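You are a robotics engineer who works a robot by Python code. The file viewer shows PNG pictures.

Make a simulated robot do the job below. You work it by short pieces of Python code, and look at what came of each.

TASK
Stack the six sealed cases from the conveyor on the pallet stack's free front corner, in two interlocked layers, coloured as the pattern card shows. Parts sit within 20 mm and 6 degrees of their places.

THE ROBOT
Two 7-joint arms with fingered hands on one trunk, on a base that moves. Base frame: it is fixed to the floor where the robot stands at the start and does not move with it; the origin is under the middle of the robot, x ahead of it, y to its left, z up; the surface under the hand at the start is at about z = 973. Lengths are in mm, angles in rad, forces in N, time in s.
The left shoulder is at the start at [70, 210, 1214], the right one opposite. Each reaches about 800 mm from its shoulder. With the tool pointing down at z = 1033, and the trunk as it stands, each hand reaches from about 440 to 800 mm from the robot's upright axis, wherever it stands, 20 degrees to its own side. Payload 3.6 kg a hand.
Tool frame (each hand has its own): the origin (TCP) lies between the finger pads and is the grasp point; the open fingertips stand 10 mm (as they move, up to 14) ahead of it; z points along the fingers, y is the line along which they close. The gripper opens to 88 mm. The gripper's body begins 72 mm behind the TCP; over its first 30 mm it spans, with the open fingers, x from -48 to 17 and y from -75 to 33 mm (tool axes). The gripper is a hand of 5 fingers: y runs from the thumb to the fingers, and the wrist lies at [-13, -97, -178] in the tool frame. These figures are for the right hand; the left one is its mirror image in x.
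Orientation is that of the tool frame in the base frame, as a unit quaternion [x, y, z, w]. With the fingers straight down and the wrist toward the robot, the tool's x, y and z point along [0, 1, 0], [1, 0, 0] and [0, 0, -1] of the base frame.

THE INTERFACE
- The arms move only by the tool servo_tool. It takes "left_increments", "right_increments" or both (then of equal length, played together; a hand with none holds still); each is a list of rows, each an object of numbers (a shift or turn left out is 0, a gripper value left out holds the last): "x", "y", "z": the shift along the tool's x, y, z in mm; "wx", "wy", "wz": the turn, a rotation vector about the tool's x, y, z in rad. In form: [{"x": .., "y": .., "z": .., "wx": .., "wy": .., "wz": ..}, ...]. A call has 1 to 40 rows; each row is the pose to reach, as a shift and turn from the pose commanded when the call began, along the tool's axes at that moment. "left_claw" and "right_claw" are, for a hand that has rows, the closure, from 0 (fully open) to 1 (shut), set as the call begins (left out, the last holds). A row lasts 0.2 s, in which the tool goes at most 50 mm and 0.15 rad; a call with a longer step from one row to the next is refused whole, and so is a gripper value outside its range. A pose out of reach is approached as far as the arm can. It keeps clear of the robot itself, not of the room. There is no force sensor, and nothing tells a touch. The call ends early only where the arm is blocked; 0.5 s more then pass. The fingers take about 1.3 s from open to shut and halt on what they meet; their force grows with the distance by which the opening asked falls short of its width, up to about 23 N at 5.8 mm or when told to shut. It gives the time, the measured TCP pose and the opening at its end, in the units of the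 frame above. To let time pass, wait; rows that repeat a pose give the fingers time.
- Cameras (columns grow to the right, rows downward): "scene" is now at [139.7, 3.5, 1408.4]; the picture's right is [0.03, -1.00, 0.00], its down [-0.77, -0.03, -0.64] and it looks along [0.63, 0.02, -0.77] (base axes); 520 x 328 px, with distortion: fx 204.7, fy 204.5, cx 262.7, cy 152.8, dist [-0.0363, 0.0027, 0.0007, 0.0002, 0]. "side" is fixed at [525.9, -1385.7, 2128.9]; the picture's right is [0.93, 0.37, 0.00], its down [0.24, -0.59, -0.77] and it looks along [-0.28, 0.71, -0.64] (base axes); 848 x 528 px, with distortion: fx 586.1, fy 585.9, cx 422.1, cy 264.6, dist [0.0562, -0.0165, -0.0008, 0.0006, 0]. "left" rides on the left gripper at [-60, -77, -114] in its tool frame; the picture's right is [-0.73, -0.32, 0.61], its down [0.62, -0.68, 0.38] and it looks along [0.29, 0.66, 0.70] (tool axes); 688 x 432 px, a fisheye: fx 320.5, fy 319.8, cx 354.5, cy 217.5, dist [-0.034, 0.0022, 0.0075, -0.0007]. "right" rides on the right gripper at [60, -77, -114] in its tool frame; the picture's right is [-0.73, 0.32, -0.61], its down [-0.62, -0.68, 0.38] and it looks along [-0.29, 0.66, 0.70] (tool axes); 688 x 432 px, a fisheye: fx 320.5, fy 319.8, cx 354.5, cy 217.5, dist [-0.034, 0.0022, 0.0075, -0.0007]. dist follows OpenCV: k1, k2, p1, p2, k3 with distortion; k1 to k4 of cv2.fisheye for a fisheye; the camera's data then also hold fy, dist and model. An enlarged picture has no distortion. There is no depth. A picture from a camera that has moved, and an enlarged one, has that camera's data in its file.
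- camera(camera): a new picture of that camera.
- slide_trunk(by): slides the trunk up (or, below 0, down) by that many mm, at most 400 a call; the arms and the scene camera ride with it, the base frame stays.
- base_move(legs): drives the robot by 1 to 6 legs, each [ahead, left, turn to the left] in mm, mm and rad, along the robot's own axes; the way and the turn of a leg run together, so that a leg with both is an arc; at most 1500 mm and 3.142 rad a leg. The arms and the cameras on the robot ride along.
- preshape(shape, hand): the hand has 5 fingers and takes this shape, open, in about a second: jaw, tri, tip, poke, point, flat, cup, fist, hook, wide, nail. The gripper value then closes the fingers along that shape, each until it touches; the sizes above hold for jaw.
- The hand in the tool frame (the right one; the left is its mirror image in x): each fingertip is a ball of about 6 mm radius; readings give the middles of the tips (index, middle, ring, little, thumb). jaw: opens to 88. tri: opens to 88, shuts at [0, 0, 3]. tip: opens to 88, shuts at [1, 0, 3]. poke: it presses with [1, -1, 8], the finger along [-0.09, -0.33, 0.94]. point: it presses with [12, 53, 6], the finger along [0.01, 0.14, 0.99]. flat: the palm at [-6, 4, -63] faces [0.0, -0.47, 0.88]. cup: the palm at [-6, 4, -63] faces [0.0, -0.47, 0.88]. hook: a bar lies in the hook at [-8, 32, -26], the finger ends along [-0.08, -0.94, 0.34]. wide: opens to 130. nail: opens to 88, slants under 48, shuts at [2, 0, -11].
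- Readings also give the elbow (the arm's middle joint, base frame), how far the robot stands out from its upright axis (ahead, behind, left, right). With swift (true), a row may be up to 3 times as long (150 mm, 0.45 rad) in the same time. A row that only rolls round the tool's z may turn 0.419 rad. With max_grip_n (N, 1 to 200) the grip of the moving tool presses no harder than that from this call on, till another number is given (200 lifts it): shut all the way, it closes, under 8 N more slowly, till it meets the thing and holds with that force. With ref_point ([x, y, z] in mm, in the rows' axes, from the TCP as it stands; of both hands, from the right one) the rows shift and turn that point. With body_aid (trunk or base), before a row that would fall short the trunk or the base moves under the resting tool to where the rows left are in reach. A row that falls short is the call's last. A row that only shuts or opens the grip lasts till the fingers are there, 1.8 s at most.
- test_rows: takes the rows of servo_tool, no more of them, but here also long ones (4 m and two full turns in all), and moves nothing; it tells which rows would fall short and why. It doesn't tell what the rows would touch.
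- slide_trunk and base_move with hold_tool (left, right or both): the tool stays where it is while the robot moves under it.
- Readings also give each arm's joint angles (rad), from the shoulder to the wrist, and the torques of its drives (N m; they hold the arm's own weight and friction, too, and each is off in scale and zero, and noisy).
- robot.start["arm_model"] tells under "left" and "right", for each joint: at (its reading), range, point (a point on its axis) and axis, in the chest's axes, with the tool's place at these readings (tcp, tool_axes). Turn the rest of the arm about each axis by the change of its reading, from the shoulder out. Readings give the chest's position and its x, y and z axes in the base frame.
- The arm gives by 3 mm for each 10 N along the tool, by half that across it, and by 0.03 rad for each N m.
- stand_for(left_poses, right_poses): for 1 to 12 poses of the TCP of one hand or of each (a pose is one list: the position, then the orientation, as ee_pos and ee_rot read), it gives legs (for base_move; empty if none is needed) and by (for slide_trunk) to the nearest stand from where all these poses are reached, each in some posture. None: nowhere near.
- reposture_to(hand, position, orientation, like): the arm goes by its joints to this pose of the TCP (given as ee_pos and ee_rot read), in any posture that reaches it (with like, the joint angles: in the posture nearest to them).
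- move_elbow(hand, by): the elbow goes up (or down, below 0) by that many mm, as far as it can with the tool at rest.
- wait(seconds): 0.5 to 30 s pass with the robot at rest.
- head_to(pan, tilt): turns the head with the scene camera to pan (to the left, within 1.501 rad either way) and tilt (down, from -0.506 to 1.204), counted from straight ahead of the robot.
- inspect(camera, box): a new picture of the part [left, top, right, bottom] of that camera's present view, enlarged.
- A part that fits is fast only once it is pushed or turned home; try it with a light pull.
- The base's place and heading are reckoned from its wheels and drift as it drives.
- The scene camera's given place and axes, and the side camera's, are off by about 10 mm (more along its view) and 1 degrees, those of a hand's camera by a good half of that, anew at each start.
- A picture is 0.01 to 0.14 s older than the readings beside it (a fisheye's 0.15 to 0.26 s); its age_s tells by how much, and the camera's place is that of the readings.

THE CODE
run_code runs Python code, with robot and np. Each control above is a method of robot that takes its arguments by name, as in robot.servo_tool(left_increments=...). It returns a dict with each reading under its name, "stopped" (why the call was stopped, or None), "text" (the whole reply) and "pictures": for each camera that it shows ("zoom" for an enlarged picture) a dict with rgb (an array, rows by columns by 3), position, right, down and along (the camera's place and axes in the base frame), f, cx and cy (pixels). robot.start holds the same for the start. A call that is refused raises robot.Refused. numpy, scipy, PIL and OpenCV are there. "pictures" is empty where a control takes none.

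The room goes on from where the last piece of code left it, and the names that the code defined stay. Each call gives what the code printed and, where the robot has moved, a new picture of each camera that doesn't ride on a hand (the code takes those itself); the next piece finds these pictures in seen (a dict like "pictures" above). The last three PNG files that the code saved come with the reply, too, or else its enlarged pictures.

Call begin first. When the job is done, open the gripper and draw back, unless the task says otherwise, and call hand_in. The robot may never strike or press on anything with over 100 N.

Request:
begin()

```text
The code runs in /workdir/runs/start0.
t: 0.0
left_ee_pos: [505.6, 261.1, 1340.7]
left_ee_rot: [0.706, 0.708, 0.0, 0.0]
left_grip_width: 87.5
left_shape: jaw
left_fingertips: [[-5.0, 49.3, 2.1], [9.1, 50.0, 3.6], [23.5, 49.6, 0.4], [36.3, 48.3, -15.9], [0.7, -49.3, 0.1]]
left_joint angles: [-0.307, 2.375, 0.784, 1.606, 2.011, -1.257, 0.597]
left_joint torques: [8.2, 5.21, 4.56, -3.88, -0.26, 0.42, 0.07]
left_elbow: [162.6, 405.8, 1432.7]
right_ee_pos: [527.7, -92.3, 1256.9]
right_ee_rot: [0.707, 0.707, 0.0, 0.0]
right_grip_width: 87.7
right_shape: jaw
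right_fingertips: [[5.4, 48.9, 1.8], [-9.0, 50.0, 3.0], [-22.9, 50.3, -0.1], [-35.9, 47.9, -16.2], [0.2, -50.2, 0.7]]
right_joint angles: [2.267, 0.583, -1.752, 1.724, 1.587, -1.412, 1.138]
right_joint torques: [12.03, -0.01, 5.82, -3.74, -0.36, 0.04, 0.0]
right_elbow: [279.8, -354.3, 1385.1]
trunk travel left (down, up): [-750.0, 190.0]
robot x, y, heading: [-0.4, 0.5, 0.002]
stands out: [592.0, 267.0, 488.0, 422.0]
chest position: [4.0, 0.5, 1213.6]
chest axes: [[1.0, 0.0, -0.0025], [0.0, 1.0, -0.0005], [0.0025, 0.0005, 1.0]]
head pan, tilt: [0.033, 0.88]
at 0 s; pictures: scene, side
```

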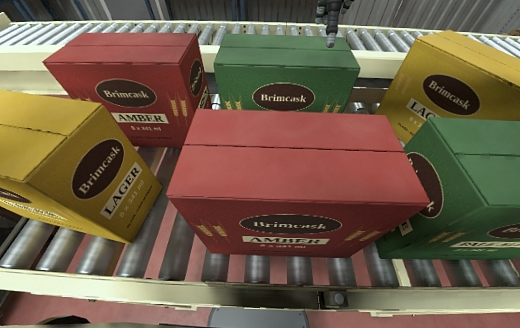

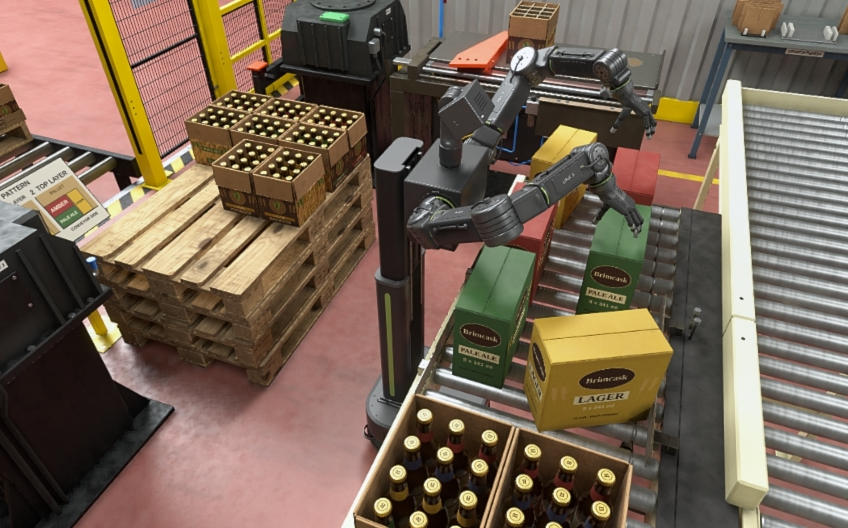

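```python
import numpy as np, cv2, json, time
from PIL import Image
print(robot.start.keys())
print(robot.start['arm_model'])
r=robot.inspect(camera='side', box=[0,150,130,250])
Image.fromarray(r['pictures']['zoom']['rgb']).save('card.png')
print({k:v for k,v in r['pictures']['zoom'].items() if k!='rgb'})
r=robot.inspect(camera='side', box=[60,80,400,400])
Image.fromarray(r['pictures']['zoom']['rgb']).save('pal.png')
print(r['text'])
r=robot.inspect(camera='side', box=[400,110,720,450])
Image.fromarray(r['pictures']['zoom']['rgb']).save('conv.png')
print({k:{a:b for a,b in v.items() if a!='rgb'} for k,v in robot.start['pictures'].items()})
```

```text
dict_keys(['stopped', 'text', 't', 'left_ee_pos', 'left_ee_rot', 'left_grip_width', 'left_shape', 'left_fingertips', 'left_joint angles', 'left_joint torques', 'left_elbow', 'right_ee_pos', 'right_ee_rot', 'right_grip_width', 'right_shape', 'right_fingertips', 'right_joint angles', 'right_joint torques', 'right_elbow', 'trunk travel left (down, up)', 'robot x, y, heading', 'stands out', 'chest position', 'chest axes', 'head pan, tilt', 'pictures', 'arm_model'])
{'left': {'at': [-0.30718, 2.37487, 0.78435, 1.6064, 2.01062, -1.25664, 0.59603], 'range': [[-1.15192, 2.96706], [-0.40143, 2.56563], [-2.56563, 2.56563], [0.03491, 2.51327], [-2.86234, 2.86234], [-1.41372, 1.41372], [-3.00197, 3.00197]], 'point': [[66.9, 141.8, 0.4], [66.9, 209.7, 0.4], [86.8, 273.5, 63.7], [157.1, 407.6, 218.7], [240.1, 377.6, 260.4], [401.3, 272.0, 306.0], [434.6, 272.0, 262.3]], 'axis': [[0.0, -1.0, -0.0005], [0.954, 0.0001, -0.2999], [-0.216, -0.6935, -0.6873], [0.5266, 0.5101, -0.6801], [-0.814, 0.5332, -0.2303], [-0.446, -0.8278, -0.3402], [-0.6054, -0.0009, 0.7959]], 'slides': [False, False, False, False, False, False, False], 'tcp': [499.0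, 259.6, 128.6], 'tool_axes': [[-0.001, 1.0, 0.0004], [1.0, 0.001, 0.0045], [0.0045, 0.0005, -1.0]]}, 'right': {'at': [2.26683, 0.58242, -1.75249, 1.72404, 1.58738, -1.41215, 1.13795], 'range': [[-1.15192, 2.96706], [-0.40143, 2.56563], [-2.56563, 2.56563], [0.03491, 2.51327], [-2.86234, 2.86234], [-1.41372, 1.41372], [-3.00197, 3.00197]], 'point': [[66.9, -142.9, 0.2], [66.9, -210.9, 0.2], [125.8, -261.5, 49.6], [278.5, -355.8, 171.0], [339.0, -284.5, 199.1], [423.5, -107.1, 224.0], [456.8, -107.1, 180.2]], 'axis': [[0.0, -1.0, -0.0005], [0.6432, 0.0004, -0.7657], [0.6395, -0.5503, 0.5369], [-0.5565, 0.1505, 0.8171], [0.4266, 0.8957, 0.1256], [0.7221, -0.4209, 0.549], [0.6052, -0.0002, -0.7961]], 'slides': [False, False, False, False, False, False, False], 'tcp': [521.2, -94.5, 46.6], 'tool_axes': [[0.0014, 1.0, 0.0008], [1.0, -0.0014, 0.0042], [0.0042, 0.0007, -1.0]]}}
{'position': array([  525.9, -1385.7,  2128.9]), 'right': array([0.9287, 0.3709, 0.    ]), 'down': array([ 0.2374, -0.5944, -0.7683]), 'along': array([-0.285 ,  0.7135, -0.64  ]), 'f': 3123.6, 'cx': 2263.1, 'cy': 601.7, 'age_s': 0.1}
1.65 times; it has an f, cx and cy of its own
{'scene': {'position': array([ 139.7,    3.5, 1408.4]), 'right': array([ 3.230e-02, -9.995e-01,  4.000e-04]), 'down': array([-0.7719, -0.0252, -0.6352]), 'along': array([ 0.6349,  0.0202, -0.7723]), 'f': 204.7, 'cx': 262.7, 'cy': 152.8, 'fy': 204.5, 'dist': array([-0.0363,  0.0027,  0.0007,  0.0002,  0.    ]), 'model': 'radial', 'age_s': 0.107}, 'right': {'position': array([ 450.7,  -33.3, 1373.1]), 'right': array([ 0.3214, -0.7266,  0.6073]), 'down': array([-0.6825, -0.6223, -0.3834]), 'along': array([ 0.6564, -0.2912, -0.6959]), 'f': 320.5, 'cx': 354.5, 'cy': 217.5, 'fy': 319.8, 'dist': array([-0.034 ,  0.0022,  0.0075, -0.0007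]), 'model': 'fisheye', 'age_s': 0.197}, 'left': {'position': array([ 428.9,  201.1, 1452.3]), 'right': array([-0.3223, -0.7265, -0.6069]), 'down': array([-0.6818,  0.6229, -0.3836]), 'along': array([ 0.6567,  0.2901, -0.6962]), 'f': 320.5, 'cx': 354.5, 'cy': 217.5, 'fy': 319.8, 'dist': array([-0.034 ,  0.0022,  0.0075, -0.0007]), 'model': 'fisheye', 'age_s': 0.201}, 'side': {'position': array([  525.9, -1385.7,  2128.9]), 'right': array([0.9287, 0.3709, 0.    ]), 'down': array([ 0.2374, -0.5944, -0.7683]), 'along': array([-0.285 ,  0.7135, -0.64  ]), 'f': 586.1, 'cx': 422.1, 'cy': 264.6, 'fy': 585.9, 'dist': array([ 0.0562, -0.0165, -0.0008,  0.0006,  0.    ]), 'model': 'radial', 'age_s': 0.1}}
at 0 s; pictures: card.png, pal.png, conv.png
```

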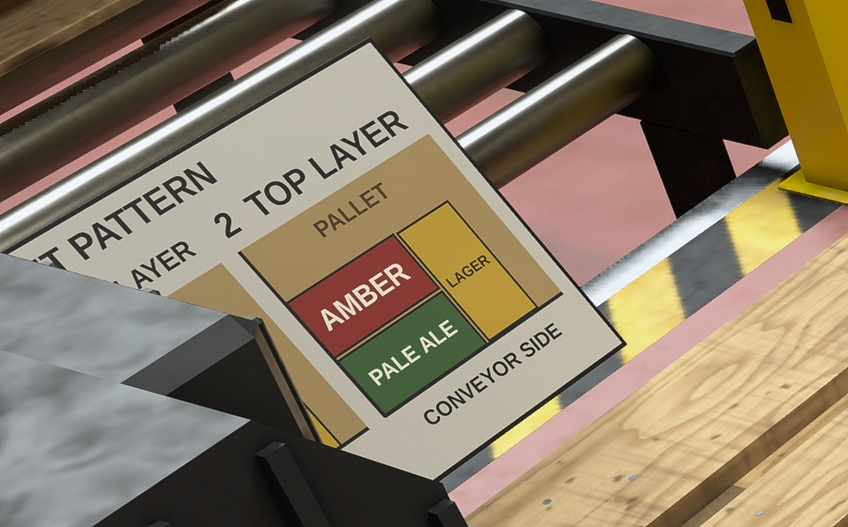

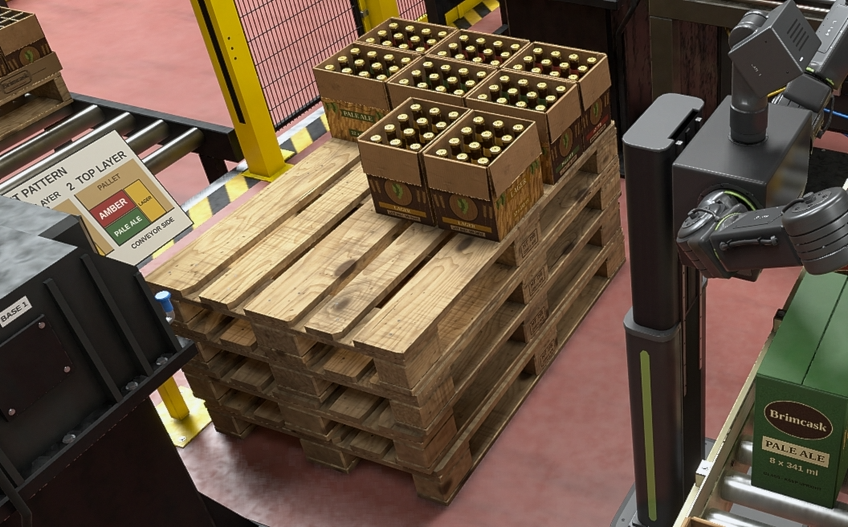

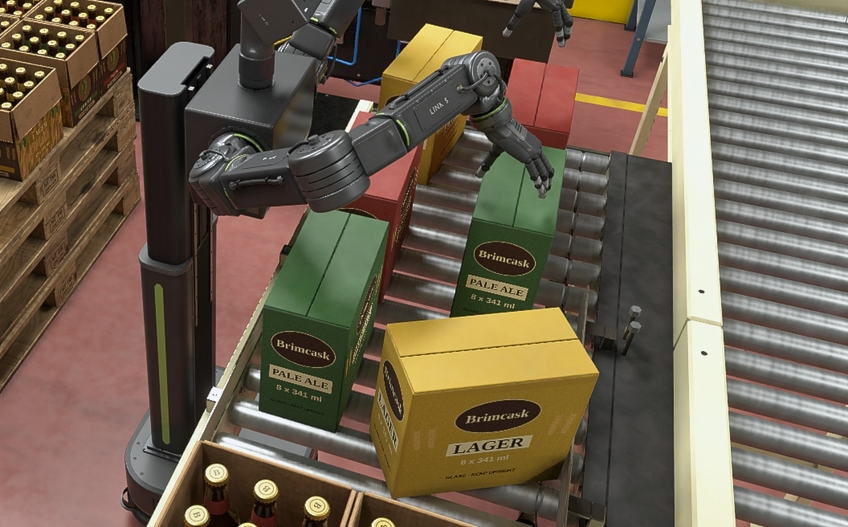

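```python
from scipy.spatial.transform import Rotation as Rot
from scipy.optimize import least_squares
np.set_printoptions(precision=3, suppress=True, linewidth=150)
def Kof(p): return np.array([[p['f'],0,p['cx']],[0,p.get('fy',p['f']),p['cy']],[0,0,1.]])
def Rof(p):
    R=np.array([p['right'],p['down'],p['along']],float).T
    u,s,v=np.linalg.svd(R); return u@v
def ray(p,uv):
    uv=np.array(uv,float).reshape(-1,1,2)
    m=p.get('model')
    if m=='fisheye': n=cv2.fisheye.undistortPoints(uv,Kof(p),np.array(p['dist'],float))
    elif m=='radial': n=cv2.undistortPointsIter(uv,Kof(p),np.array(p['dist'],float),None,None,(3,50,1e-9))
    else: n=cv2.undistortPoints(uv,Kof(p),None)
    n=n.reshape(-1,2); d=np.c_[n,np.ones(len(n))]@Rof(p).T
    return d/np.linalg.norm(d,axis=1,keepdims=True)
def proj(p,X):
    X=np.array(X,float).reshape(-1,3); c=(X-p['position'])@Rof(p)
    m=p.get('model')
    if m=='fisheye':
        r=np.hypot(c[:,0],c[:,1]); th=np.arctan2(r,c[:,2]); k=p['dist']
        td=th*(1+k[0]*th**2+k[1]*th**4+k[2]*th**6+k[3]*th**8)
        s=td/np.maximum(r,1e-9)
        return np.c_[p['f']*c[:,0]*s+p['cx'],p.get('fy',p['f'])*c[:,1]*s+p['cy']]
    d=np.array(p['dist'],float) if m=='radial' else None
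    return cv2.projectPoints(c,np.zeros(3),np.zeros(3),Kof(p),d)[0].reshape(-1,2)
def onz(p,uv,z):
    d=ray(p,uv); o=np.array(p['position'],float)
    return o+d*((z-o[2])/d[:,2])[:,None]
def tri(obs):
    A=np.zeros((3,3));b=np.zeros(3);L=[]
    for p,uv in obs:
        d=ray(p,uv)[0];M=np.eye(3)-np.outer(d,d);A+=M;b+=M@p['position'];L.append((M,p['position']))
    X=np.linalg.solve(A,b); return X,[round(float(np.linalg.norm(M@(X-o))),1) for M,o in L]
def save(p,name,s=1):
    im=Image.fromarray(p['rgb'])
    if s!=1: im=im.resize((int(im.width*s),int(im.height*s)),Image.LANCZOS)
    im.save(name)
def cam(c): return robot.camera(camera=c)['pictures'][c]
def zoom(c,box): return robot.inspect(camera=c,box=box)['pictures']['zoom']
P={}
P['L0']=cam('left');P['R0']=cam('right');P['S0']=cam('scene');P['D0']=cam('side')
P['S0z']=zoom('scene',[0,0,520,328])
save(P['L0'],'a.png');save(P['R0'],'b.png');save(P['S0z'],'c.png')
print({k:v for k,v in P['S0z'].items() if k!='rgb'},P['S0z']['rgb'].shape)
```

```text
{'position': array([ 139.7,    3.5, 1408.4]), 'right': array([ 0.032, -1.   ,  0.   ]), 'down': array([-0.772, -0.025, -0.635]), 'along': array([ 0.635,  0.02 , -0.772]), 'f': 188.0, 'cx': 263.1, 'cy': 152.6, 'age_s': 0.107} (327, 520, 3)
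at 0 s; pictures: a.png, b.png, c.png
```

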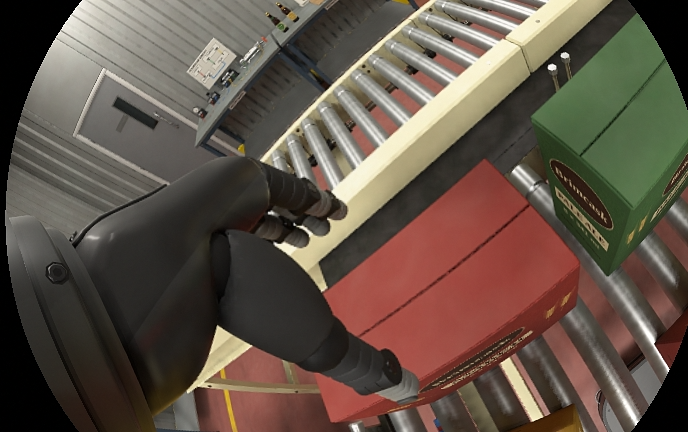

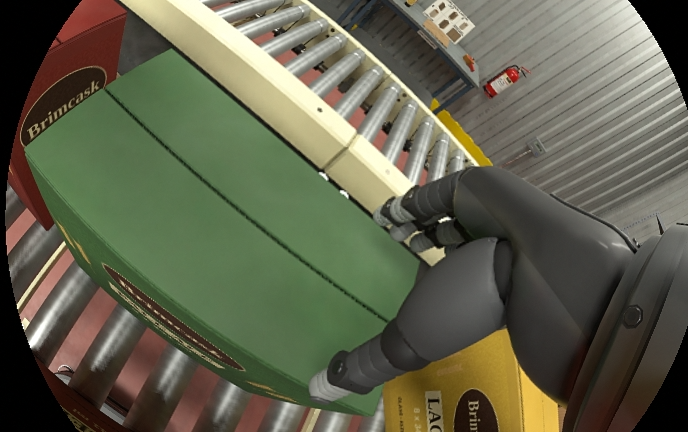

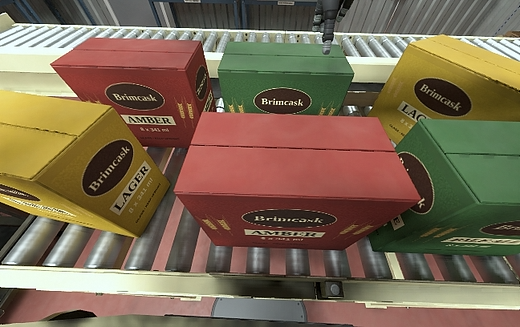

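```python
P['z1']=zoom('scene',[150,90,450,280]); save(P['z1'],'a.png',2)
P['z2']=zoom('side',[440,230,700,440]); save(P['z2'],'b.png')
for k in ['z1','z2']: print({a:v for a,v in P[k].items() if a!='rgb'},P[k]['rgb'].shape)
S=P['S0']
for z in (1190,1200,1210,1220):
    q=onz(S,[(197,109),(386,114),(427,205),(167,196)],z)
    print(z,q[:,:2].round().tolist(),[round(np.linalg.norm(q[i]-q[(i+1)%4])) for i in range(4)])
print(onz(S,[(211,254),(348,258)],973))
```

```text
{'position': array([ 139.7,    3.5, 1408.4]), 'right': array([ 0.032, -1.   ,  0.   ]), 'down': array([-0.772, -0.025, -0.635]), 'along': array([ 0.635,  0.02 , -0.772]), 'f': 338.4, 'cx': 193.8, 'cy': 107.8, 'age_s': 0.107} (327, 520, 3)
{'position': array([  525.9, -1385.7,  2128.9]), 'right': array([0.929, 0.371, 0.   ]), 'down': array([ 0.237, -0.594, -0.768]), 'along': array([-0.285,  0.714, -0.64 ]), 'f': 1475.3, 'cx': 56.1, 'cy': 87.0, 'age_s': 0.1} (527, 848, 3)
1190 [[411.0, 123.0], [410.0, -193.0], [247.0, -185.0], [249.0, 121.0]] [317, 163, 305, 162]
1200 [[399.0, 118.0], [397.0, -184.0], [242.0, -176.0], [244.0, 115.0]] [302, 156, 291, 155]
1210 [[387.0, 112.0], [385.0, -175.0], [237.0, -168.0], [239.0, 110.0]] [288, 148, 277, 147]
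1220 [[374.0, 107.0], [373.0, -166.0], [232.0, -159.0], [234.0, 104.0]] [273, 141, 263, 140]
[[ 235.87   108.476  973.   ]
 [ 236.629 -160.477  973.   ]]
at 0 s; pictures: a.png, b.png
```

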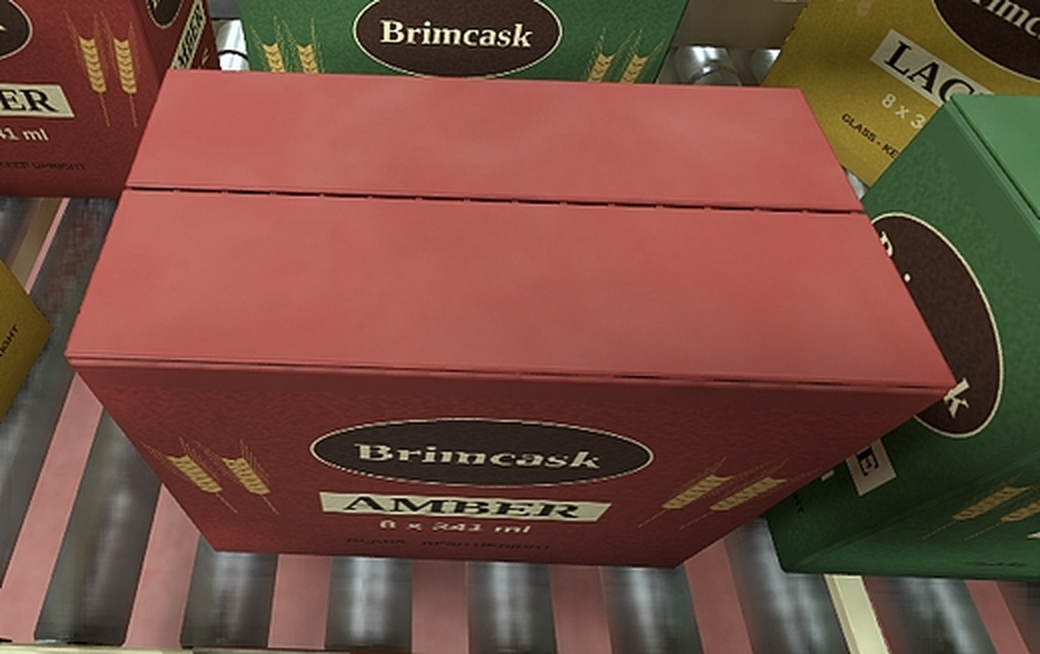

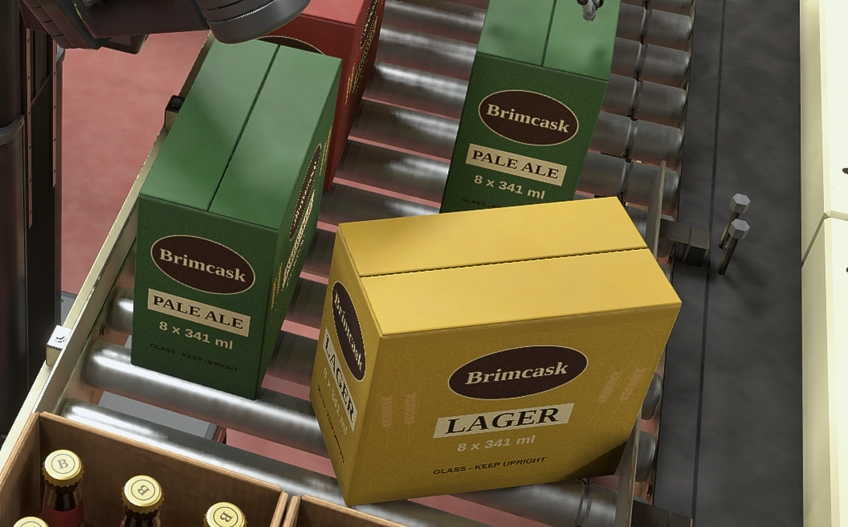

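```python
def boxpts(cx,cy,yaw,L,W,z0,H):
    c,s=np.cos(yaw),np.sin(yaw); out=[]
    for z in (z0,z0+H):
        for a,b in ((-1,-1),(1,-1),(1,1),(-1,1)):
            out.append([cx+a*L/2*c-b*W/2*s,cy+a*L/2*s+b*W/2*c,z])
    return np.array(out)
z2=P['z2']
obs={7:(339,224),6:(617,197),5:(681,302),4:(381,335),3:(312,404),1:(622,474),0:(347,505)}
def f(v):
    q=proj(z2,boxpts(*v[:5],973,v[5])); return np.concatenate([q[k]-u for k,u in obs.items()])
s=least_squares(f,[550,-450,0.5,270,135,240]);print(s.x,s.fun.round(1))
obs={7:(139,195),4:(273,223),5:(342,58),0:(256,398),3:(132,364)}
obs={4:(273,223),7:(139,195),5:(342,58),0:(256,398),3:(132,364)}
s=least_squares(f,[300,-350,1.57,270,135,240]);print(s.x,s.fun.round(1))
D=P['D0']
print('pallet bottom corner',onz(D,[(266,386),(375,245),(131,345)],0))
print('pedestal',onz(D,[(174,409),(110,368),(30,527)],0))
for z in (560,576,600,650,700,720):
    print(z,onz(D,[(240,294),(370,157),(80,250)],z).round().tolist())
# top-down orthophotos
def ortho(p,z,x0,x1,y0,y1,res):
    xs=np.arange(x1,x0,-res); ys=np.arange(y1,y0,-res)
    X,Y=np.meshgrid(xs,ys,indexing='ij'); Q=np.c_[X.ravel(),Y.ravel(),np.full(X.size,z)]
    uv=proj(p,Q); c=(Q-p['position'])@Rof(p)
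    bad=c[:,2]<1
    if p.get('model')=='radial': bad|=np.hypot(c[:,0],c[:,1])>1.75*c[:,2] if p['f']<300 else np.hypot(c[:,0],c[:,1])>1.0*c[:,2]
    uv[bad]=-10
    uv=uv.reshape(len(xs),len(ys),2).astype(np.float32)
    return cv2.remap(p['rgb'],uv[...,0],uv[...,1],cv2.INTER_CUBIC)
def grid(im,x0,x1,y0,y1,res,step):
    im=im.copy()
    for x in np.arange(np.ceil(x0/step)*step,x1,step):
        r=int(round((x1-x)/res)); cv2.line(im,(0,r),(im.shape[1],r),(0,255,255),1); cv2.putText(im,str(int(x)),(2,r-2),0,0.4,(255,255,255),1)
    for y in np.arange(np.ceil(y0/step)*step,y1,step):
        c=int(round((y1-y)/res)); cv2.line(im,(c,0),(c,im.shape[0]),(0,255,255),1); cv2.putText(im,str(int(y)),(c+2,12),0,0.4,(255,255,255),1)
    return im
b=(-2200,1200,-1300,2000,4)
Image.fromarray(grid(ortho(D,0,*b),*b,500)).save('a.png')
```

```text
[ 560.317 -436.86     0.522  258.234  123.832  237.532] [ 0.4  3.   2.9  0.8  3.5 -0.9  2.3  0.  -2.5 -4.8 -7.  -0.6 -0.6  2. ]
[ 302.013 -341.067    1.584  254.532  124.86   236.749] [ 3.1  4.2  1.4 -3.4 -1.7 -0.6 -3.1  0.8 -0.2 -1.2]
pallet bottom corner [[ -759.519   -71.993     0.   ]
 [ -747.675  1052.442     0.   ]
 [-1500.25    -96.093     0.   ]]
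pedestal [[-1058.798  -322.354     0.   ]
 [-1485.508  -243.203     0.   ]
 [-1190.936  -922.567     0.   ]]
560 [[-770.0, -70.0, 560.0], [-765.0, 1095.0, 560.0], [-1555.0, -86.0, 560.0]]
576 [[-757.0, -83.0, 576.0], [-752.0, 1070.0, 576.0], [-1534.0, -99.0, 576.0]]
600 [[-737.0, -103.0, 600.0], [-732.0, 1032.0, 600.0], [-1502.0, -119.0, 600.0]]
650 [[-695.0, -145.0, 650.0], [-691.0, 953.0, 650.0], [-1436.0, -160.0, 650.0]]
700 [[-654.0, -187.0, 700.0], [-650.0, 874.0, 700.0], [-1370.0, -202.0, 700.0]]
720 [[-638.0, -204.0, 720.0], [-633.0, 842.0, 720.0], [-1343.0, -218.0, 720.0]]
at 0 s; pictures: a.png
```

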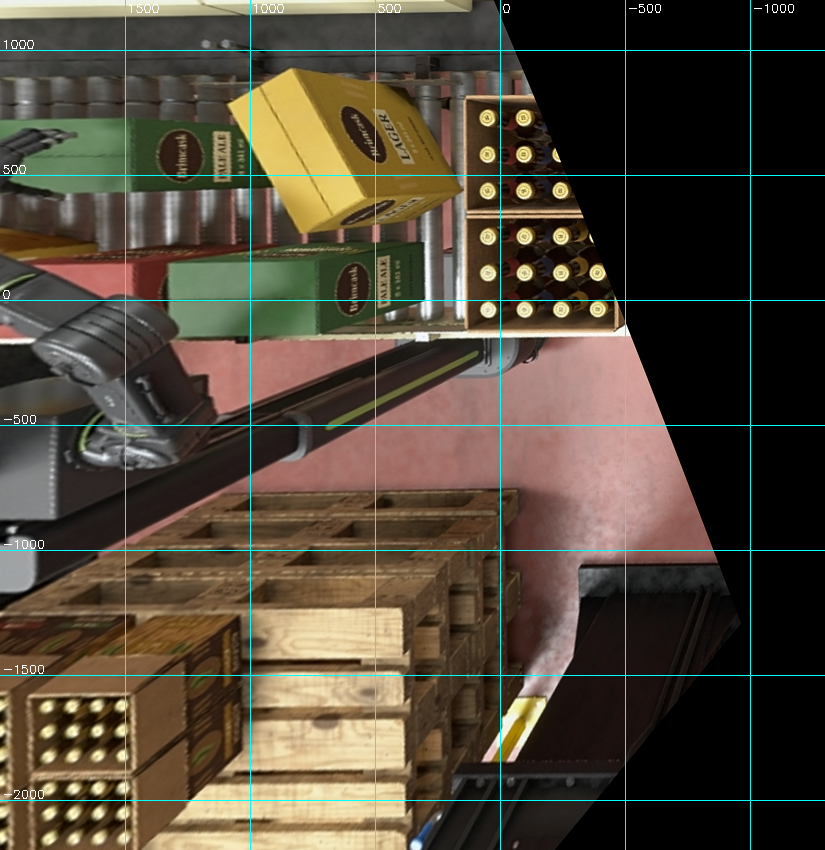

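```python
r=robot.slide_trunk(by=180)
r=robot.preshape(shape='flat',hand='left')
r=robot.preshape(shape='flat',hand='right')
print(r['text'])
P['L1']=cam('left');P['R1']=cam('right')
ims=[]
for i,pan in enumerate((0.7,0,-0.7)):
    robot.head_to(pan=pan,tilt=1.0); P['S1_%d'%i]=cam('scene'); ims.append(P['S1_%d'%i]['rgb'])
Image.fromarray(np.vstack(ims)).resize((780,1476),Image.LANCZOS).save('a.png')
Image.fromarray(np.hstack([P['L1']['rgb'],P['R1']['rgb']])).save('b.png')
save(zoom('side',[500,0,720,200]),'c.png')
```

```text
t: 4.6
left_ee_pos: [505.4, 260.2, 1520.9]
left_ee_rot: [0.706, 0.708, -0.001, 0.0]
left_grip_width: 0.0
left_shape: flat
left_fingertips: [[-9.9, 79.4, -17.8], [8.3, 89.3, -15.8], [27.5, 81.3, -20.7], [46.5, 63.2, -29.7], [-33.4, 48.6, -39.9]]
left_joint angles: [-0.309, 2.374, 0.787, 1.607, 2.009, -1.258, 0.597]
left_joint torques: [8.1, 5.35, 4.71, -4.12, -0.28, 0.44, 0.07]
left_elbow: [162.2, 411.1, 1612.2]
right_ee_pos: [528.6, -92.9, 1437.8]
right_ee_rot: [0.707, 0.707, -0.001, -0.001]
right_grip_width: 0.0
right_shape: flat
right_fingertips: [[8.9, 77.2, -16.2], [-9.5, 87.1, -14.2], [-27.2, 77.7, -16.4], [-46.0, 61.1, -27.3], [40.6, 42.8, -37.0]]
right_joint angles: [2.262, 0.583, -1.747, 1.724, 1.585, -1.415, 1.138]
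right_joint torques: [12.46, 0.16, 5.73, -3.89, -0.51, 0.04, 0.07]
right_elbow: [281.4, -357.9, 1563.2]
trunk travel left (down, up): [-930.0, 10.0]
robot x, y, heading: [-0.4, 0.5, 0.002]
stands out: [624.0, 267.0, 488.0, 422.0]
chest position: [3.5, 1.1, 1392.4]
chest axes: [[1.0, 0.0, -0.0026], [0.0, 1.0, -0.0005], [0.0026, 0.0005, 1.0]]
head pan, tilt: [0.033, 0.88]
at 9 s; pictures: scene, side, a.png, b.png, c.png
```

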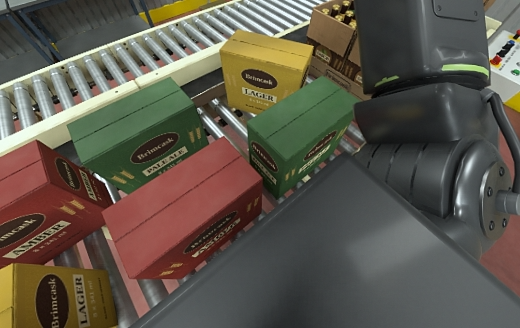

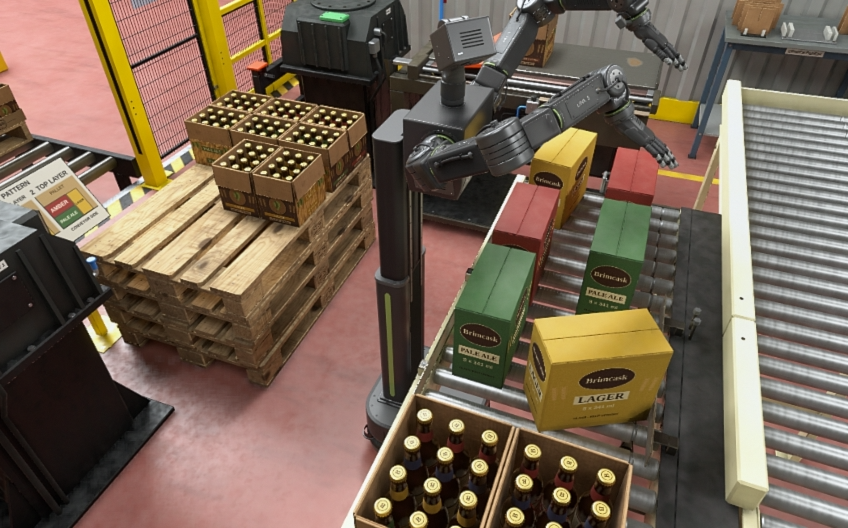

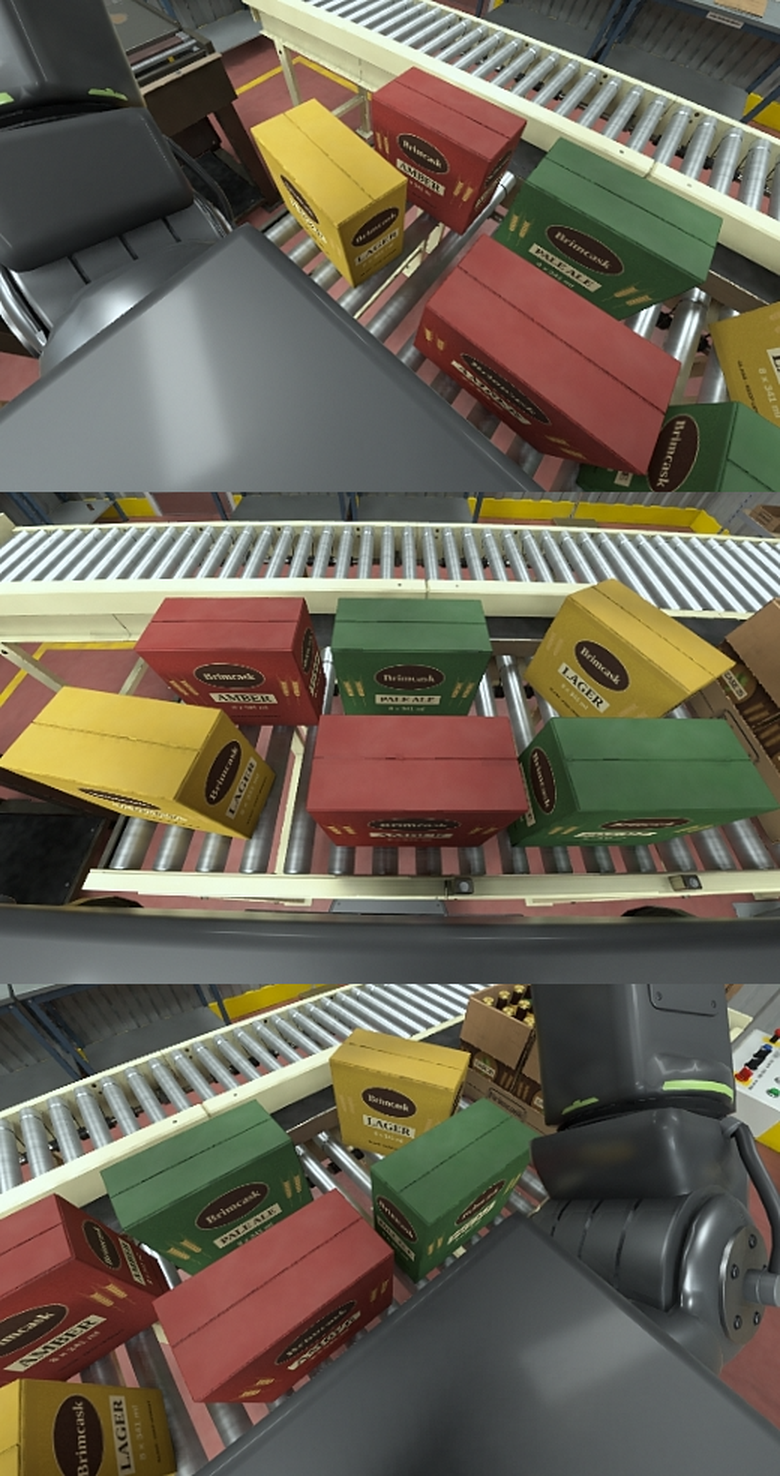

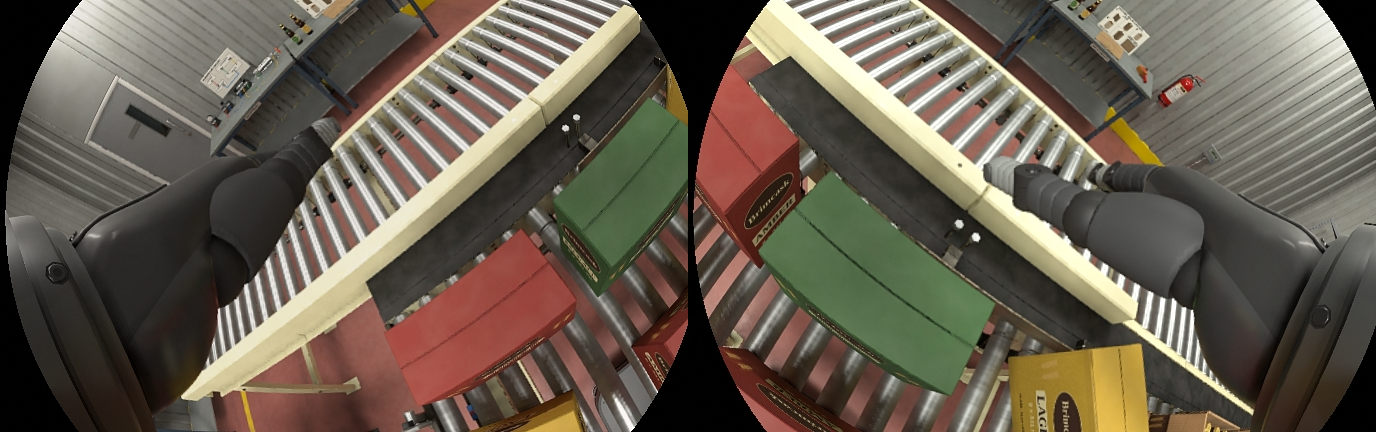

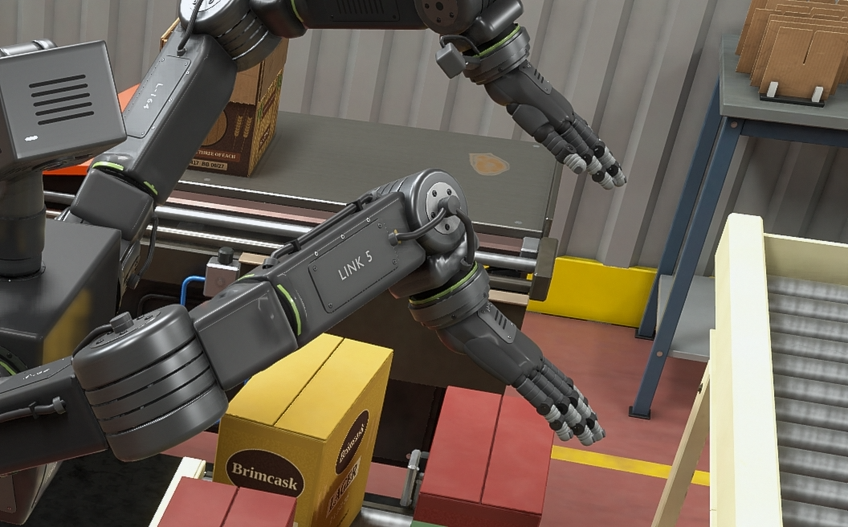

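```python
S=P['S1_1']
print({k:v for k,v in S.items() if k!='rgb'})
T={'RB':[(165,598),(304,598),(308,650),(135,649)],'GB':[(337,598),(482,600),(493,651),(332,650)],
'YR':[(612,579),(736,662),(703,685),(568,597)],'YL':[(63,686),(223,709),(175,800),(0,760)],
'RF':[(320,714),(510,717),(529,813),(306,812)],'GF':[(552,717),(730,718),(785,805),(578,809)]}
C={}
for k,v in T.items():
    uv=(np.array(v,float)-[0,492]+0.5)/1.5-0.5
    q=onz(S,uv,1210)
    d=(q[0]-q[1])+(q[3]-q[2])
    C[k]=[q[:,0].mean(),q[:,1].mean(),np.arctan2(d[1],d[0])]
    print(k,q[:,:2].round().tolist(),[round(np.linalg.norm(q[i]-q[(i+1)%4])) for i in range(4)],np.round(C[k],3))
b=(100,900,-800,800,1.5)
Image.fromarray(grid(ortho(S,1210,*b),*b,100)).save('a.png')
Image.fromarray(grid(ortho(P['D0'],1210,*b),*b,100)).save('b.png')
```

```text
{'position': array([ 131.7,    1. , 1578.9]), 'right': array([ 0.002, -1.   ,  0.001]), 'down': array([-0.843, -0.002, -0.537]), 'along': array([ 0.537,  0.001, -0.843]), 'f': 204.7, 'cx': 262.7, 'cy': 152.8, 'fy': 204.5, 'dist': array([-0.036,  0.003,  0.001,  0.   ,  0.   ]), 'model': 'radial', 'age_s': 0.099}
RB [[657.0, 458.0], [651.0, 177.0], [509.0, 147.0], [515.0, 452.0]] [281, 145, 305, 142] [583.277 308.407   1.55 ]
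GB [[650.0, 113.0], [646.0, -167.0], [508.0, -164.0], [509.0, 106.0]] [280, 138, 271, 141] [578.255 -28.108   1.56 ]
YR [[724.0, -456.0], [490.0, -585.0], [438.0, -494.0], [659.0, -340.0]] [267, 104, 269, 133] [ 577.807 -468.948    0.556]
YL [[434.0, 536.0], [388.0, 255.0], [250.0, 275.0], [302.0, 552.0]] [285, 140, 282, 133] [343.642 404.211   1.397]
RF [[379.0, 109.0], [375.0, -166.0], [236.0, -162.0], [237.0, 107.0]] [275, 139, 269, 142] [306.893 -27.734   1.561]
GF [[375.0, -228.0], [375.0, -502.0], [242.0, -499.0], [241.0, -223.0]] [275, 133, 275, 135] [ 308.03  -363.027    1.572]
at 9 s; pictures: a.png, b.png
```

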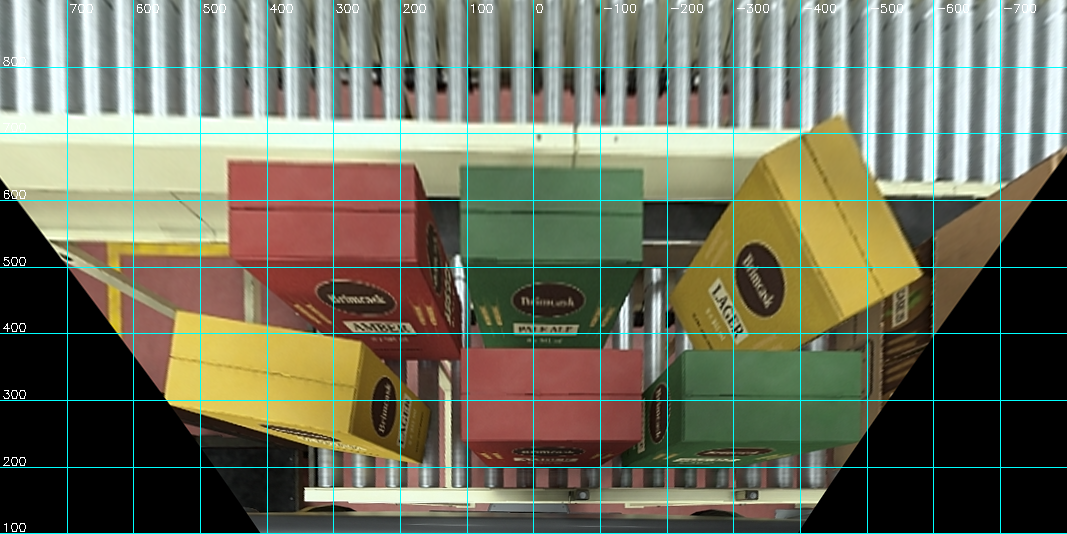

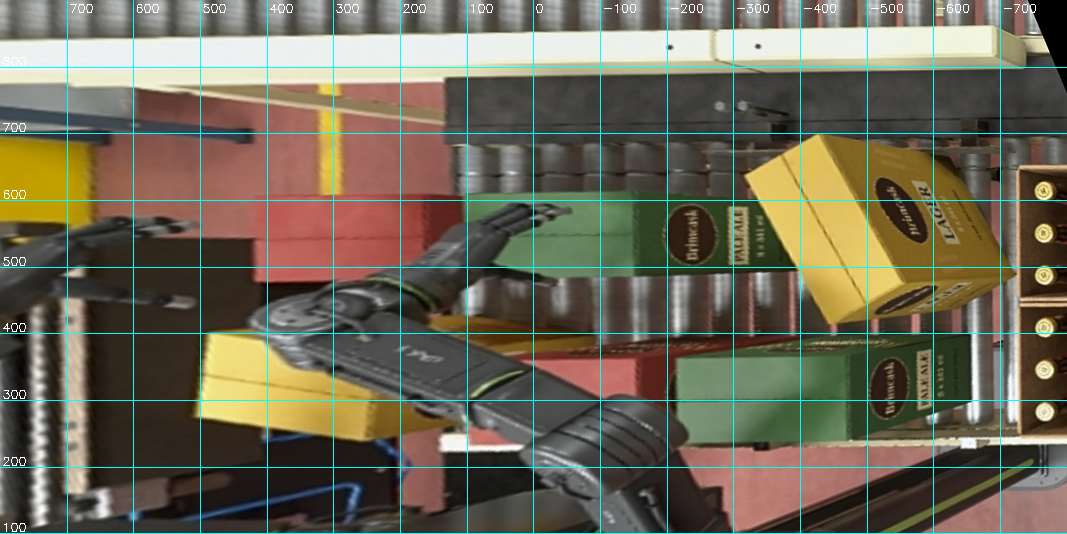

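```python
def corr(p,e):
    # e: 3 shifts (camera axes, mm) + 3 turns (camera axes, rad)
    q=dict(p); R=Rof(p); q['position']=np.array(p['position'],float)+R@e[:3]
    R2=R@Rot.from_rotvec(e[3:6]).as_matrix(); q['right'],q['down'],q['along']=R2.T
    return q
CAMOF={'S':'scene','L':'left','R':'right','D':'side'}
P['Dz']=P['z2'];P['Sz']=P['z1']
def st(pts,off): return [tuple((np.array(u,float)-[0,off]+0.5)/1.5-0.5) for u in pts]
OB=[]
def add(pk,bk,idx,pts):
    for i,u in zip(idx,pts): OB.append((pk,bk,i,np.array(u,float)))
add('S0','RF',[5,4,7,6,2,3],[(197,109),(386,114),(427,205),(167,196),(211,254),(348,258)])
add('S0','GB',[5,4,7,6],[(225,34),(345,38),(360,68),(214,63)])
add('S0','RB',[5,4,6],[(81,33),(196,34),(43,62)])
add('S1_1','RB',[5,4,6],st([(165,598),(304,598),(135,649)],492))
add('S1_1','GB',[5,4,7,6],st(T['GB'],492))
add('S1_1','YR',[5,4,6],st([(736,662),(703,685),(612,579)],492)[2:]and[])
add('S1_1','YL',[5,4,7,6,3],st(T['YL']+[(249,838)],492))
add('S1_1','RF',[5,4,7,6,2,3],st(T['RF']+[(336,846),(485,846)],492))
add('S1_1','GF',[5,4,6],st([(552,717),(730,718),(578,809)],492))
add('S1_0','RF',[5,4,7,6],st([(482,235),(681,366),(649,475),(424,307)],0))
add('S1_0','GB',[5,4,7,6],st([(559,138),(722,219),(704,282),(526,181)],0))
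add('S1_0','YL',[5,4,6,3],st([(317,99),(406,176),(250,126),(352,288)],0))
add('S1_0','RB',[5,4,6],st([(414,67),(526,121),(371,93)],0))
add('S1_2','RF',[5,4,7,6],st([(153,1297),(341,1190),(394,1249),(194,1400)],984))
add('S1_2','GB',[5,4,6],st([(100,1169),(254,1100),(119,1231)],984))
add('S1_2','GF',[5,4,6],st([(371,1167),(485,1098),(405,1201)],984))
add('Dz','YR',[7,6,5,4,3,1,0],[(339,224),(617,197),(681,302),(381,335),(312,404),(622,474),(347,505)])
add('Dz','GF',[4,7,5,0,3],[(273,223),(139,195),(342,58),(256,398),(132,364)])
add('L0','RB',[4,7],[(486,159),(579,262)])
add('R0','GB',[5,6],[(175,49),(25,147)])
add('L1','RB',[4,7,6,5],[(522,228),(577,300),(412,408),(385,331)])
add('R1','GB',[5,6,7,4],[(833-688,172),(759-688,236),(949-688,395),(995-688,299)])
names=list(C.keys()); cams=['scene','left','right','side']
def unpack(v):
    L,W,H,z0=v[:4]; B={n:v[4+3*i:7+3*i] for i,n in enumerate(names)}
    o=4+3*len(names); E={c:v[o+6*i:o+6*i+6] for i,c in enumerate(cams)}
    return L,W,H,z0,B,E
def prior(E,z0):
    r=[(z0-973)/3]
    for c in cams:
        s=1 if c in('scene','side') else 0.6
        r+=list(E[c]/np.array([7,7,12,.012,.012,.012])/s)
    return r
def f(v):
    L,W,H,z0,B,E=unpack(v); r=[]
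    for pk,bk,i,u in OB:
        r+=list((proj(corr(P[pk],E[CAMOF[pk[0]]]),boxpts(*B[bk],L,W,z0,H)[i])[0]-u)/(2 if pk=='Dz' else 1))
    return np.array(r+prior(E,z0))
v0=np.r_[260,128,238,973,np.concatenate([C[n] for n in names]),np.zeros(24)]
s=least_squares(f,v0,loss='soft_l1',x_scale='jac');V=s.x
L,W,H,z0,B,E=unpack(V);print(L,W,H,z0);print(B);print(E)
print([(o[0],o[1],o[2],s.fun[2*i:2*i+2].round(1).tolist()) for i,o in enumerate(OB) if np.abs(s.fun[2*i:2*i+2]).max()>1.8])
```

```text
255.2010667900672 126.99756343149326 235.3965499396337 976.6697312855852
{'RB': array([546.843, 282.503,   1.574]), 'GB': array([547.887, -34.849,   1.57 ]), 'YR': array([ 554.305, -452.777,    0.495]), 'YL': array([325.766, 364.996,   1.406]), 'RF': array([296.243, -37.222,   1.576]), 'GF': array([ 298.381, -352.542,    1.562])}
{'scene': array([ 7.342,  6.651, 16.851, -0.013,  0.007, -0.011]), 'left': array([ 2.556, -5.552,  4.619,  0.005, -0.006,  0.003]), 'right': array([-2.56 , -3.893,  1.508,  0.003, -0.004, -0.012]), 'side': array([ -2.058,   3.62 , -10.972,   0.003,  -0.003,   0.019])}
[('S0', 'RF', 4, [-0.0, 2.1]), ('S0', 'RF', 7, [3.6, -1.0]), ('S0', 'RB', 5, [1.9, 0.5]), ('S1_1', 'YL', 5, [2.0, -1.1]), ('S1_1', 'RF', 3, [-4.2, 0.6]), ('S1_1', 'GF', 4, [-2.6, 1.8]), ('S1_0', 'RF', 7, [-3.2, 2.0]), ('S1_0', 'YL', 4, [0.6, 2.0]), ('S1_2', 'RF', 5, [0.2, 2.8]), ('S1_2', 'RF', 4, [-3.0, -2.0]), ('S1_2', 'GB', 6, [2.1, -1.8]), ('S1_2', 'GF', 6, [15.1, 14.5]), ('Dz', 'YR', 3, [0.3, -4.0]), ('Dz', 'YR', 1, [-2.4, 0.1]), ('Dz', 'GF', 4, [0.6, 2.6]), ('R0', 'GB', 5, [-2.0, -0.2]), ('L1', 'RB', 6, [3.9, -3.8]), ('R1', 'GB', 5, [-0.4, -3.7]), ('R1', 'GB', 6, [-0.2, 10.6]), ('R1', 'GB', 4, [0.1, 4.2])]
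at 9 s; pictures: none, as the robot has not moved
```

```python
from scipy.ndimage import map_coordinates, gaussian_filter
EDG=[(0,1),(1,2),(2,3),(3,0),(4,5),(5,6),(6,7),(7,4),(0,4),(1,5),(2,6),(3,7)]
def hidden(o,X,boxes):
    # boxes: list of (cx,cy,yaw,L,W,z0,H)
    h=np.zeros(len(X),bool)
    for cx,cy,yaw,L,W,z0,H in boxes:
        R=Rot.from_euler('z',yaw).as_matrix(); c=np.array([cx,cy,z0+H/2]); hs=np.array([L,W,H])/2-0.8
        a=(o-c)@R; d=(X-o)@R; d[np.abs(d)<1e-9]=1e-9
        t1=(-hs-a)/d;t2=(hs-a)/d; tn=np.minimum(t1,t2).max(1); tf=np.maximum(t1,t2).min(1)
        h|=(tn<tf)&(tn<0.999)&(tf>0)
    return h
def infov(p,X):
    c=(X-p['position'])@Rof(p); th=np.arctan2(np.hypot(c[:,0],c[:,1]),c[:,2])
    uv=proj(p,X); h,w=p['rgb'].shape[:2]
    return (th<1.08)&(uv[:,0]>4)&(uv[:,0]<w-5)&(uv[:,1]>4)&(uv[:,1]<h-5)
_lab={}
def labof(p):
    k=id(p['rgb'])
    if k not in _lab: _lab[k]=(p['rgb'],gaussian_filter(cv2.cvtColor(p['rgb'],cv2.COLOR_RGB2LAB).astype(float),(0.7,0.7,0)))
    return _lab[k][1]
def findedge(p,uv,n,rng,thr=3.0):
    lab=labof(p); ts=np.arange(-rng-1,rng+1.01,0.25); t=np.c_[-n[:,1],n[:,0]]
    prof=0
    for a in (-1.5,0,1.5):
        q=uv[:,None,:]+ts[None,:,None]*n[:,None,:]+a*t[:,None,:]
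        prof=prof+np.stack([map_coordinates(lab[...,c],[q[...,1],q[...,0]],order=1,mode='nearest') for c in range(3)],-1)/3
    g=(prof[:,8:]-prof[:,:-8])/2; g=np.sqrt((g**2*np.array([0.6,2,2])).sum(-1)); tt=ts[4:-4]
    gw=g*np.exp(-0.5*(tt/(rng*1.0))**2)
    j=gw.argmax(1); 
    # climb to the true local maximum
    for _ in range(4):
        jj=np.clip(np.c_[j-1,j,j+1],0,len(tt)-1); j=jj[np.arange(len(j)),np.take_along_axis(g,jj,1).argmax(1)]
    ok=(g[np.arange(len(j)),j]>thr)&(j>0)&(j<len(tt)-1)
    return uv+n*tt[j][:,None],ok
def edgeobs(p,box,others,rng,N=14,edges=EDG,mask=None):
    Pn=boxpts(*box); ts=np.linspace(0.08,0.92,N)
    I=np.repeat([e[0] for e in edges],N);J=np.repeat([e[1] for e in edges],N);Tt=np.tile(ts,len(edges))
    X=Pn[I]+(Pn[J]-Pn[I])*Tt[:,None]; X2=X+(Pn[J]-Pn[I])*0.01
    ok=infov(p,X)&~hidden(np.array(p['position'],float),X,[box]+others)
    if not ok.any(): return None
    I,J,Tt,X,X2=I[ok],J[ok],Tt[ok],X[ok],X2[ok]
    uv=proj(p,X);d=proj(p,X2)-uv;d/=np.linalg.norm(d,axis=1,keepdims=True);n=np.c_[-d[:,1],d[:,0]]
    q,ok=findedge(p,uv,n,rng)
    # colour check: one side of the edge must be saturated (a case face)
    lab=labof(p); ch=[]
    for sg in(-2.5,2.5):
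        w=q+sg*n; ch.append(np.hypot(*[map_coordinates(lab[...,c],[w[:,1],w[:,0]],order=1,mode='nearest')-128 for c in (1,2)]))
    ok&=np.maximum(*ch)>13
    if not ok.any(): return None
    return I[ok],J[ok],Tt[ok],q[ok],n[ok]
def edgeres(p,box,o):
    I,J,Tt,q,n=o;Pn=boxpts(*box);X=Pn[I]+(Pn[J]-Pn[I])*Tt[:,None]
    return ((proj(p,X)-q)*n).sum(1)
def overlay(p,boxes,s=2,col=(0,255,255),lines=()):
    im=cv2.resize(p['rgb'],None,fx=s,fy=s,interpolation=cv2.INTER_CUBIC)
    def dots(X,hid,col):
        ok=infov(p,X)
        if hid: ok&=~hidden(np.array(p['position'],float),X,boxes)
        if ok.any():
            for u in (proj(p,X[ok])+0.5)*s-0.5: cv2.circle(im,(int(round(u[0]*8)),int(round(u[1]*8))),5,col,-1,cv2.LINE_AA,3)
    ts=np.linspace(0,1,30)[:,None]
    for b in boxes:
        Pn=boxpts(*b)
        for i,j in EDG: dots(Pn[i]+(Pn[j]-Pn[i])*ts,True,col)
    for a,b in lines:
        a=np.array(a,float);b=np.array(b,float);dots(a+(b-a)*np.linspace(0,1,60)[:,None],True,(255,0,255))
    return im
P['D1']=cam('side');P['D1z']=zoom('side',[440,110,700,440])
keys=['S0','S1_0','S1_1','S1_2','L0','R0','L1','R1','Dz','D1']
def allb(v):
    L,W,H,z0,B,E=unpack(v); return {n:(*B[n],L,W,z0,H) for n in names},E
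for rng in (5,4,3,2.5):
    bx,E=allb(V);O=[]
    for k in keys:
        p=corr(P[k],E[CAMOF[k[0]]])
        for n in names:
            o=edgeobs(p,bx[n],[bx[m] for m in names if m!=n],rng*(1.6 if k=='Dz' else 1))
            if o is not None:O.append((k,n,o))
    def f(v):
        bx,E=allb(v);pc={k:corr(P[k],E[CAMOF[k[0]]]) for k in keys}
        return np.concatenate([edgeres(pc[k],bx[n],o)/(1.5 if k=='Dz' else 1) for k,n,o in O]+[np.array(prior(E,v[3]))*0.7])
    s=least_squares(f,V,loss='cauchy',f_scale=0.7,x_scale='jac',max_nfev=15);V=s.x
    print(V[:4],len(s.fun),np.median(np.abs(s.fun)))
bx,E=allb(V);print({n:np.round(b[:3],3) for n,b in bx.items()});print(E)
ov=lambda k,s=2:overlay(corr(P[k],E[CAMOF[k[0]]]),list(bx.values()),s)
Image.fromarray(np.vstack([ov('S0'),ov('S1_1')])).save('a.png')
Image.fromarray(np.vstack([ov('L1',1.5),ov('R1',1.5)])).save('b.png')
Image.fromarray(ov('Dz',1.5)).save('c.png')
```

```text
[254.821 127.999 234.482 981.494] 3593 0.2771829071164644
[254.84  127.992 234.434 981.722] 3602 0.2547996826457629
[254.843 127.93  234.434 982.05 ] 3595 0.25398983403681474
[254.851 127.914 234.445 982.285] 3595 0.25065366690635443
{'RB': array([544.396, 285.322,   1.58 ]), 'GB': array([547.033, -30.986,   1.578]), 'YR': array([ 554.247, -443.173,    0.506]), 'YL': array([320.877, 365.789,   1.424]), 'RF': array([296.808, -33.72 ,   1.582]), 'GF': array([ 300.213, -348.686,    1.581])}
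{'scene': array([ 5.062,  5.215, 14.923, -0.013,  0.006, -0.015]), 'left': array([-1.447, -4.704,  2.654,  0.006, -0.002,  0.01 ]), 'right': array([-4.943, -5.141, -1.843,  0.008,  0.001, -0.002]), 'side': array([-4.26 ,  3.808, -2.064,  0.005,  0.001,  0.004])}
at 9 s; pictures: a.png, b.png, c.png
```

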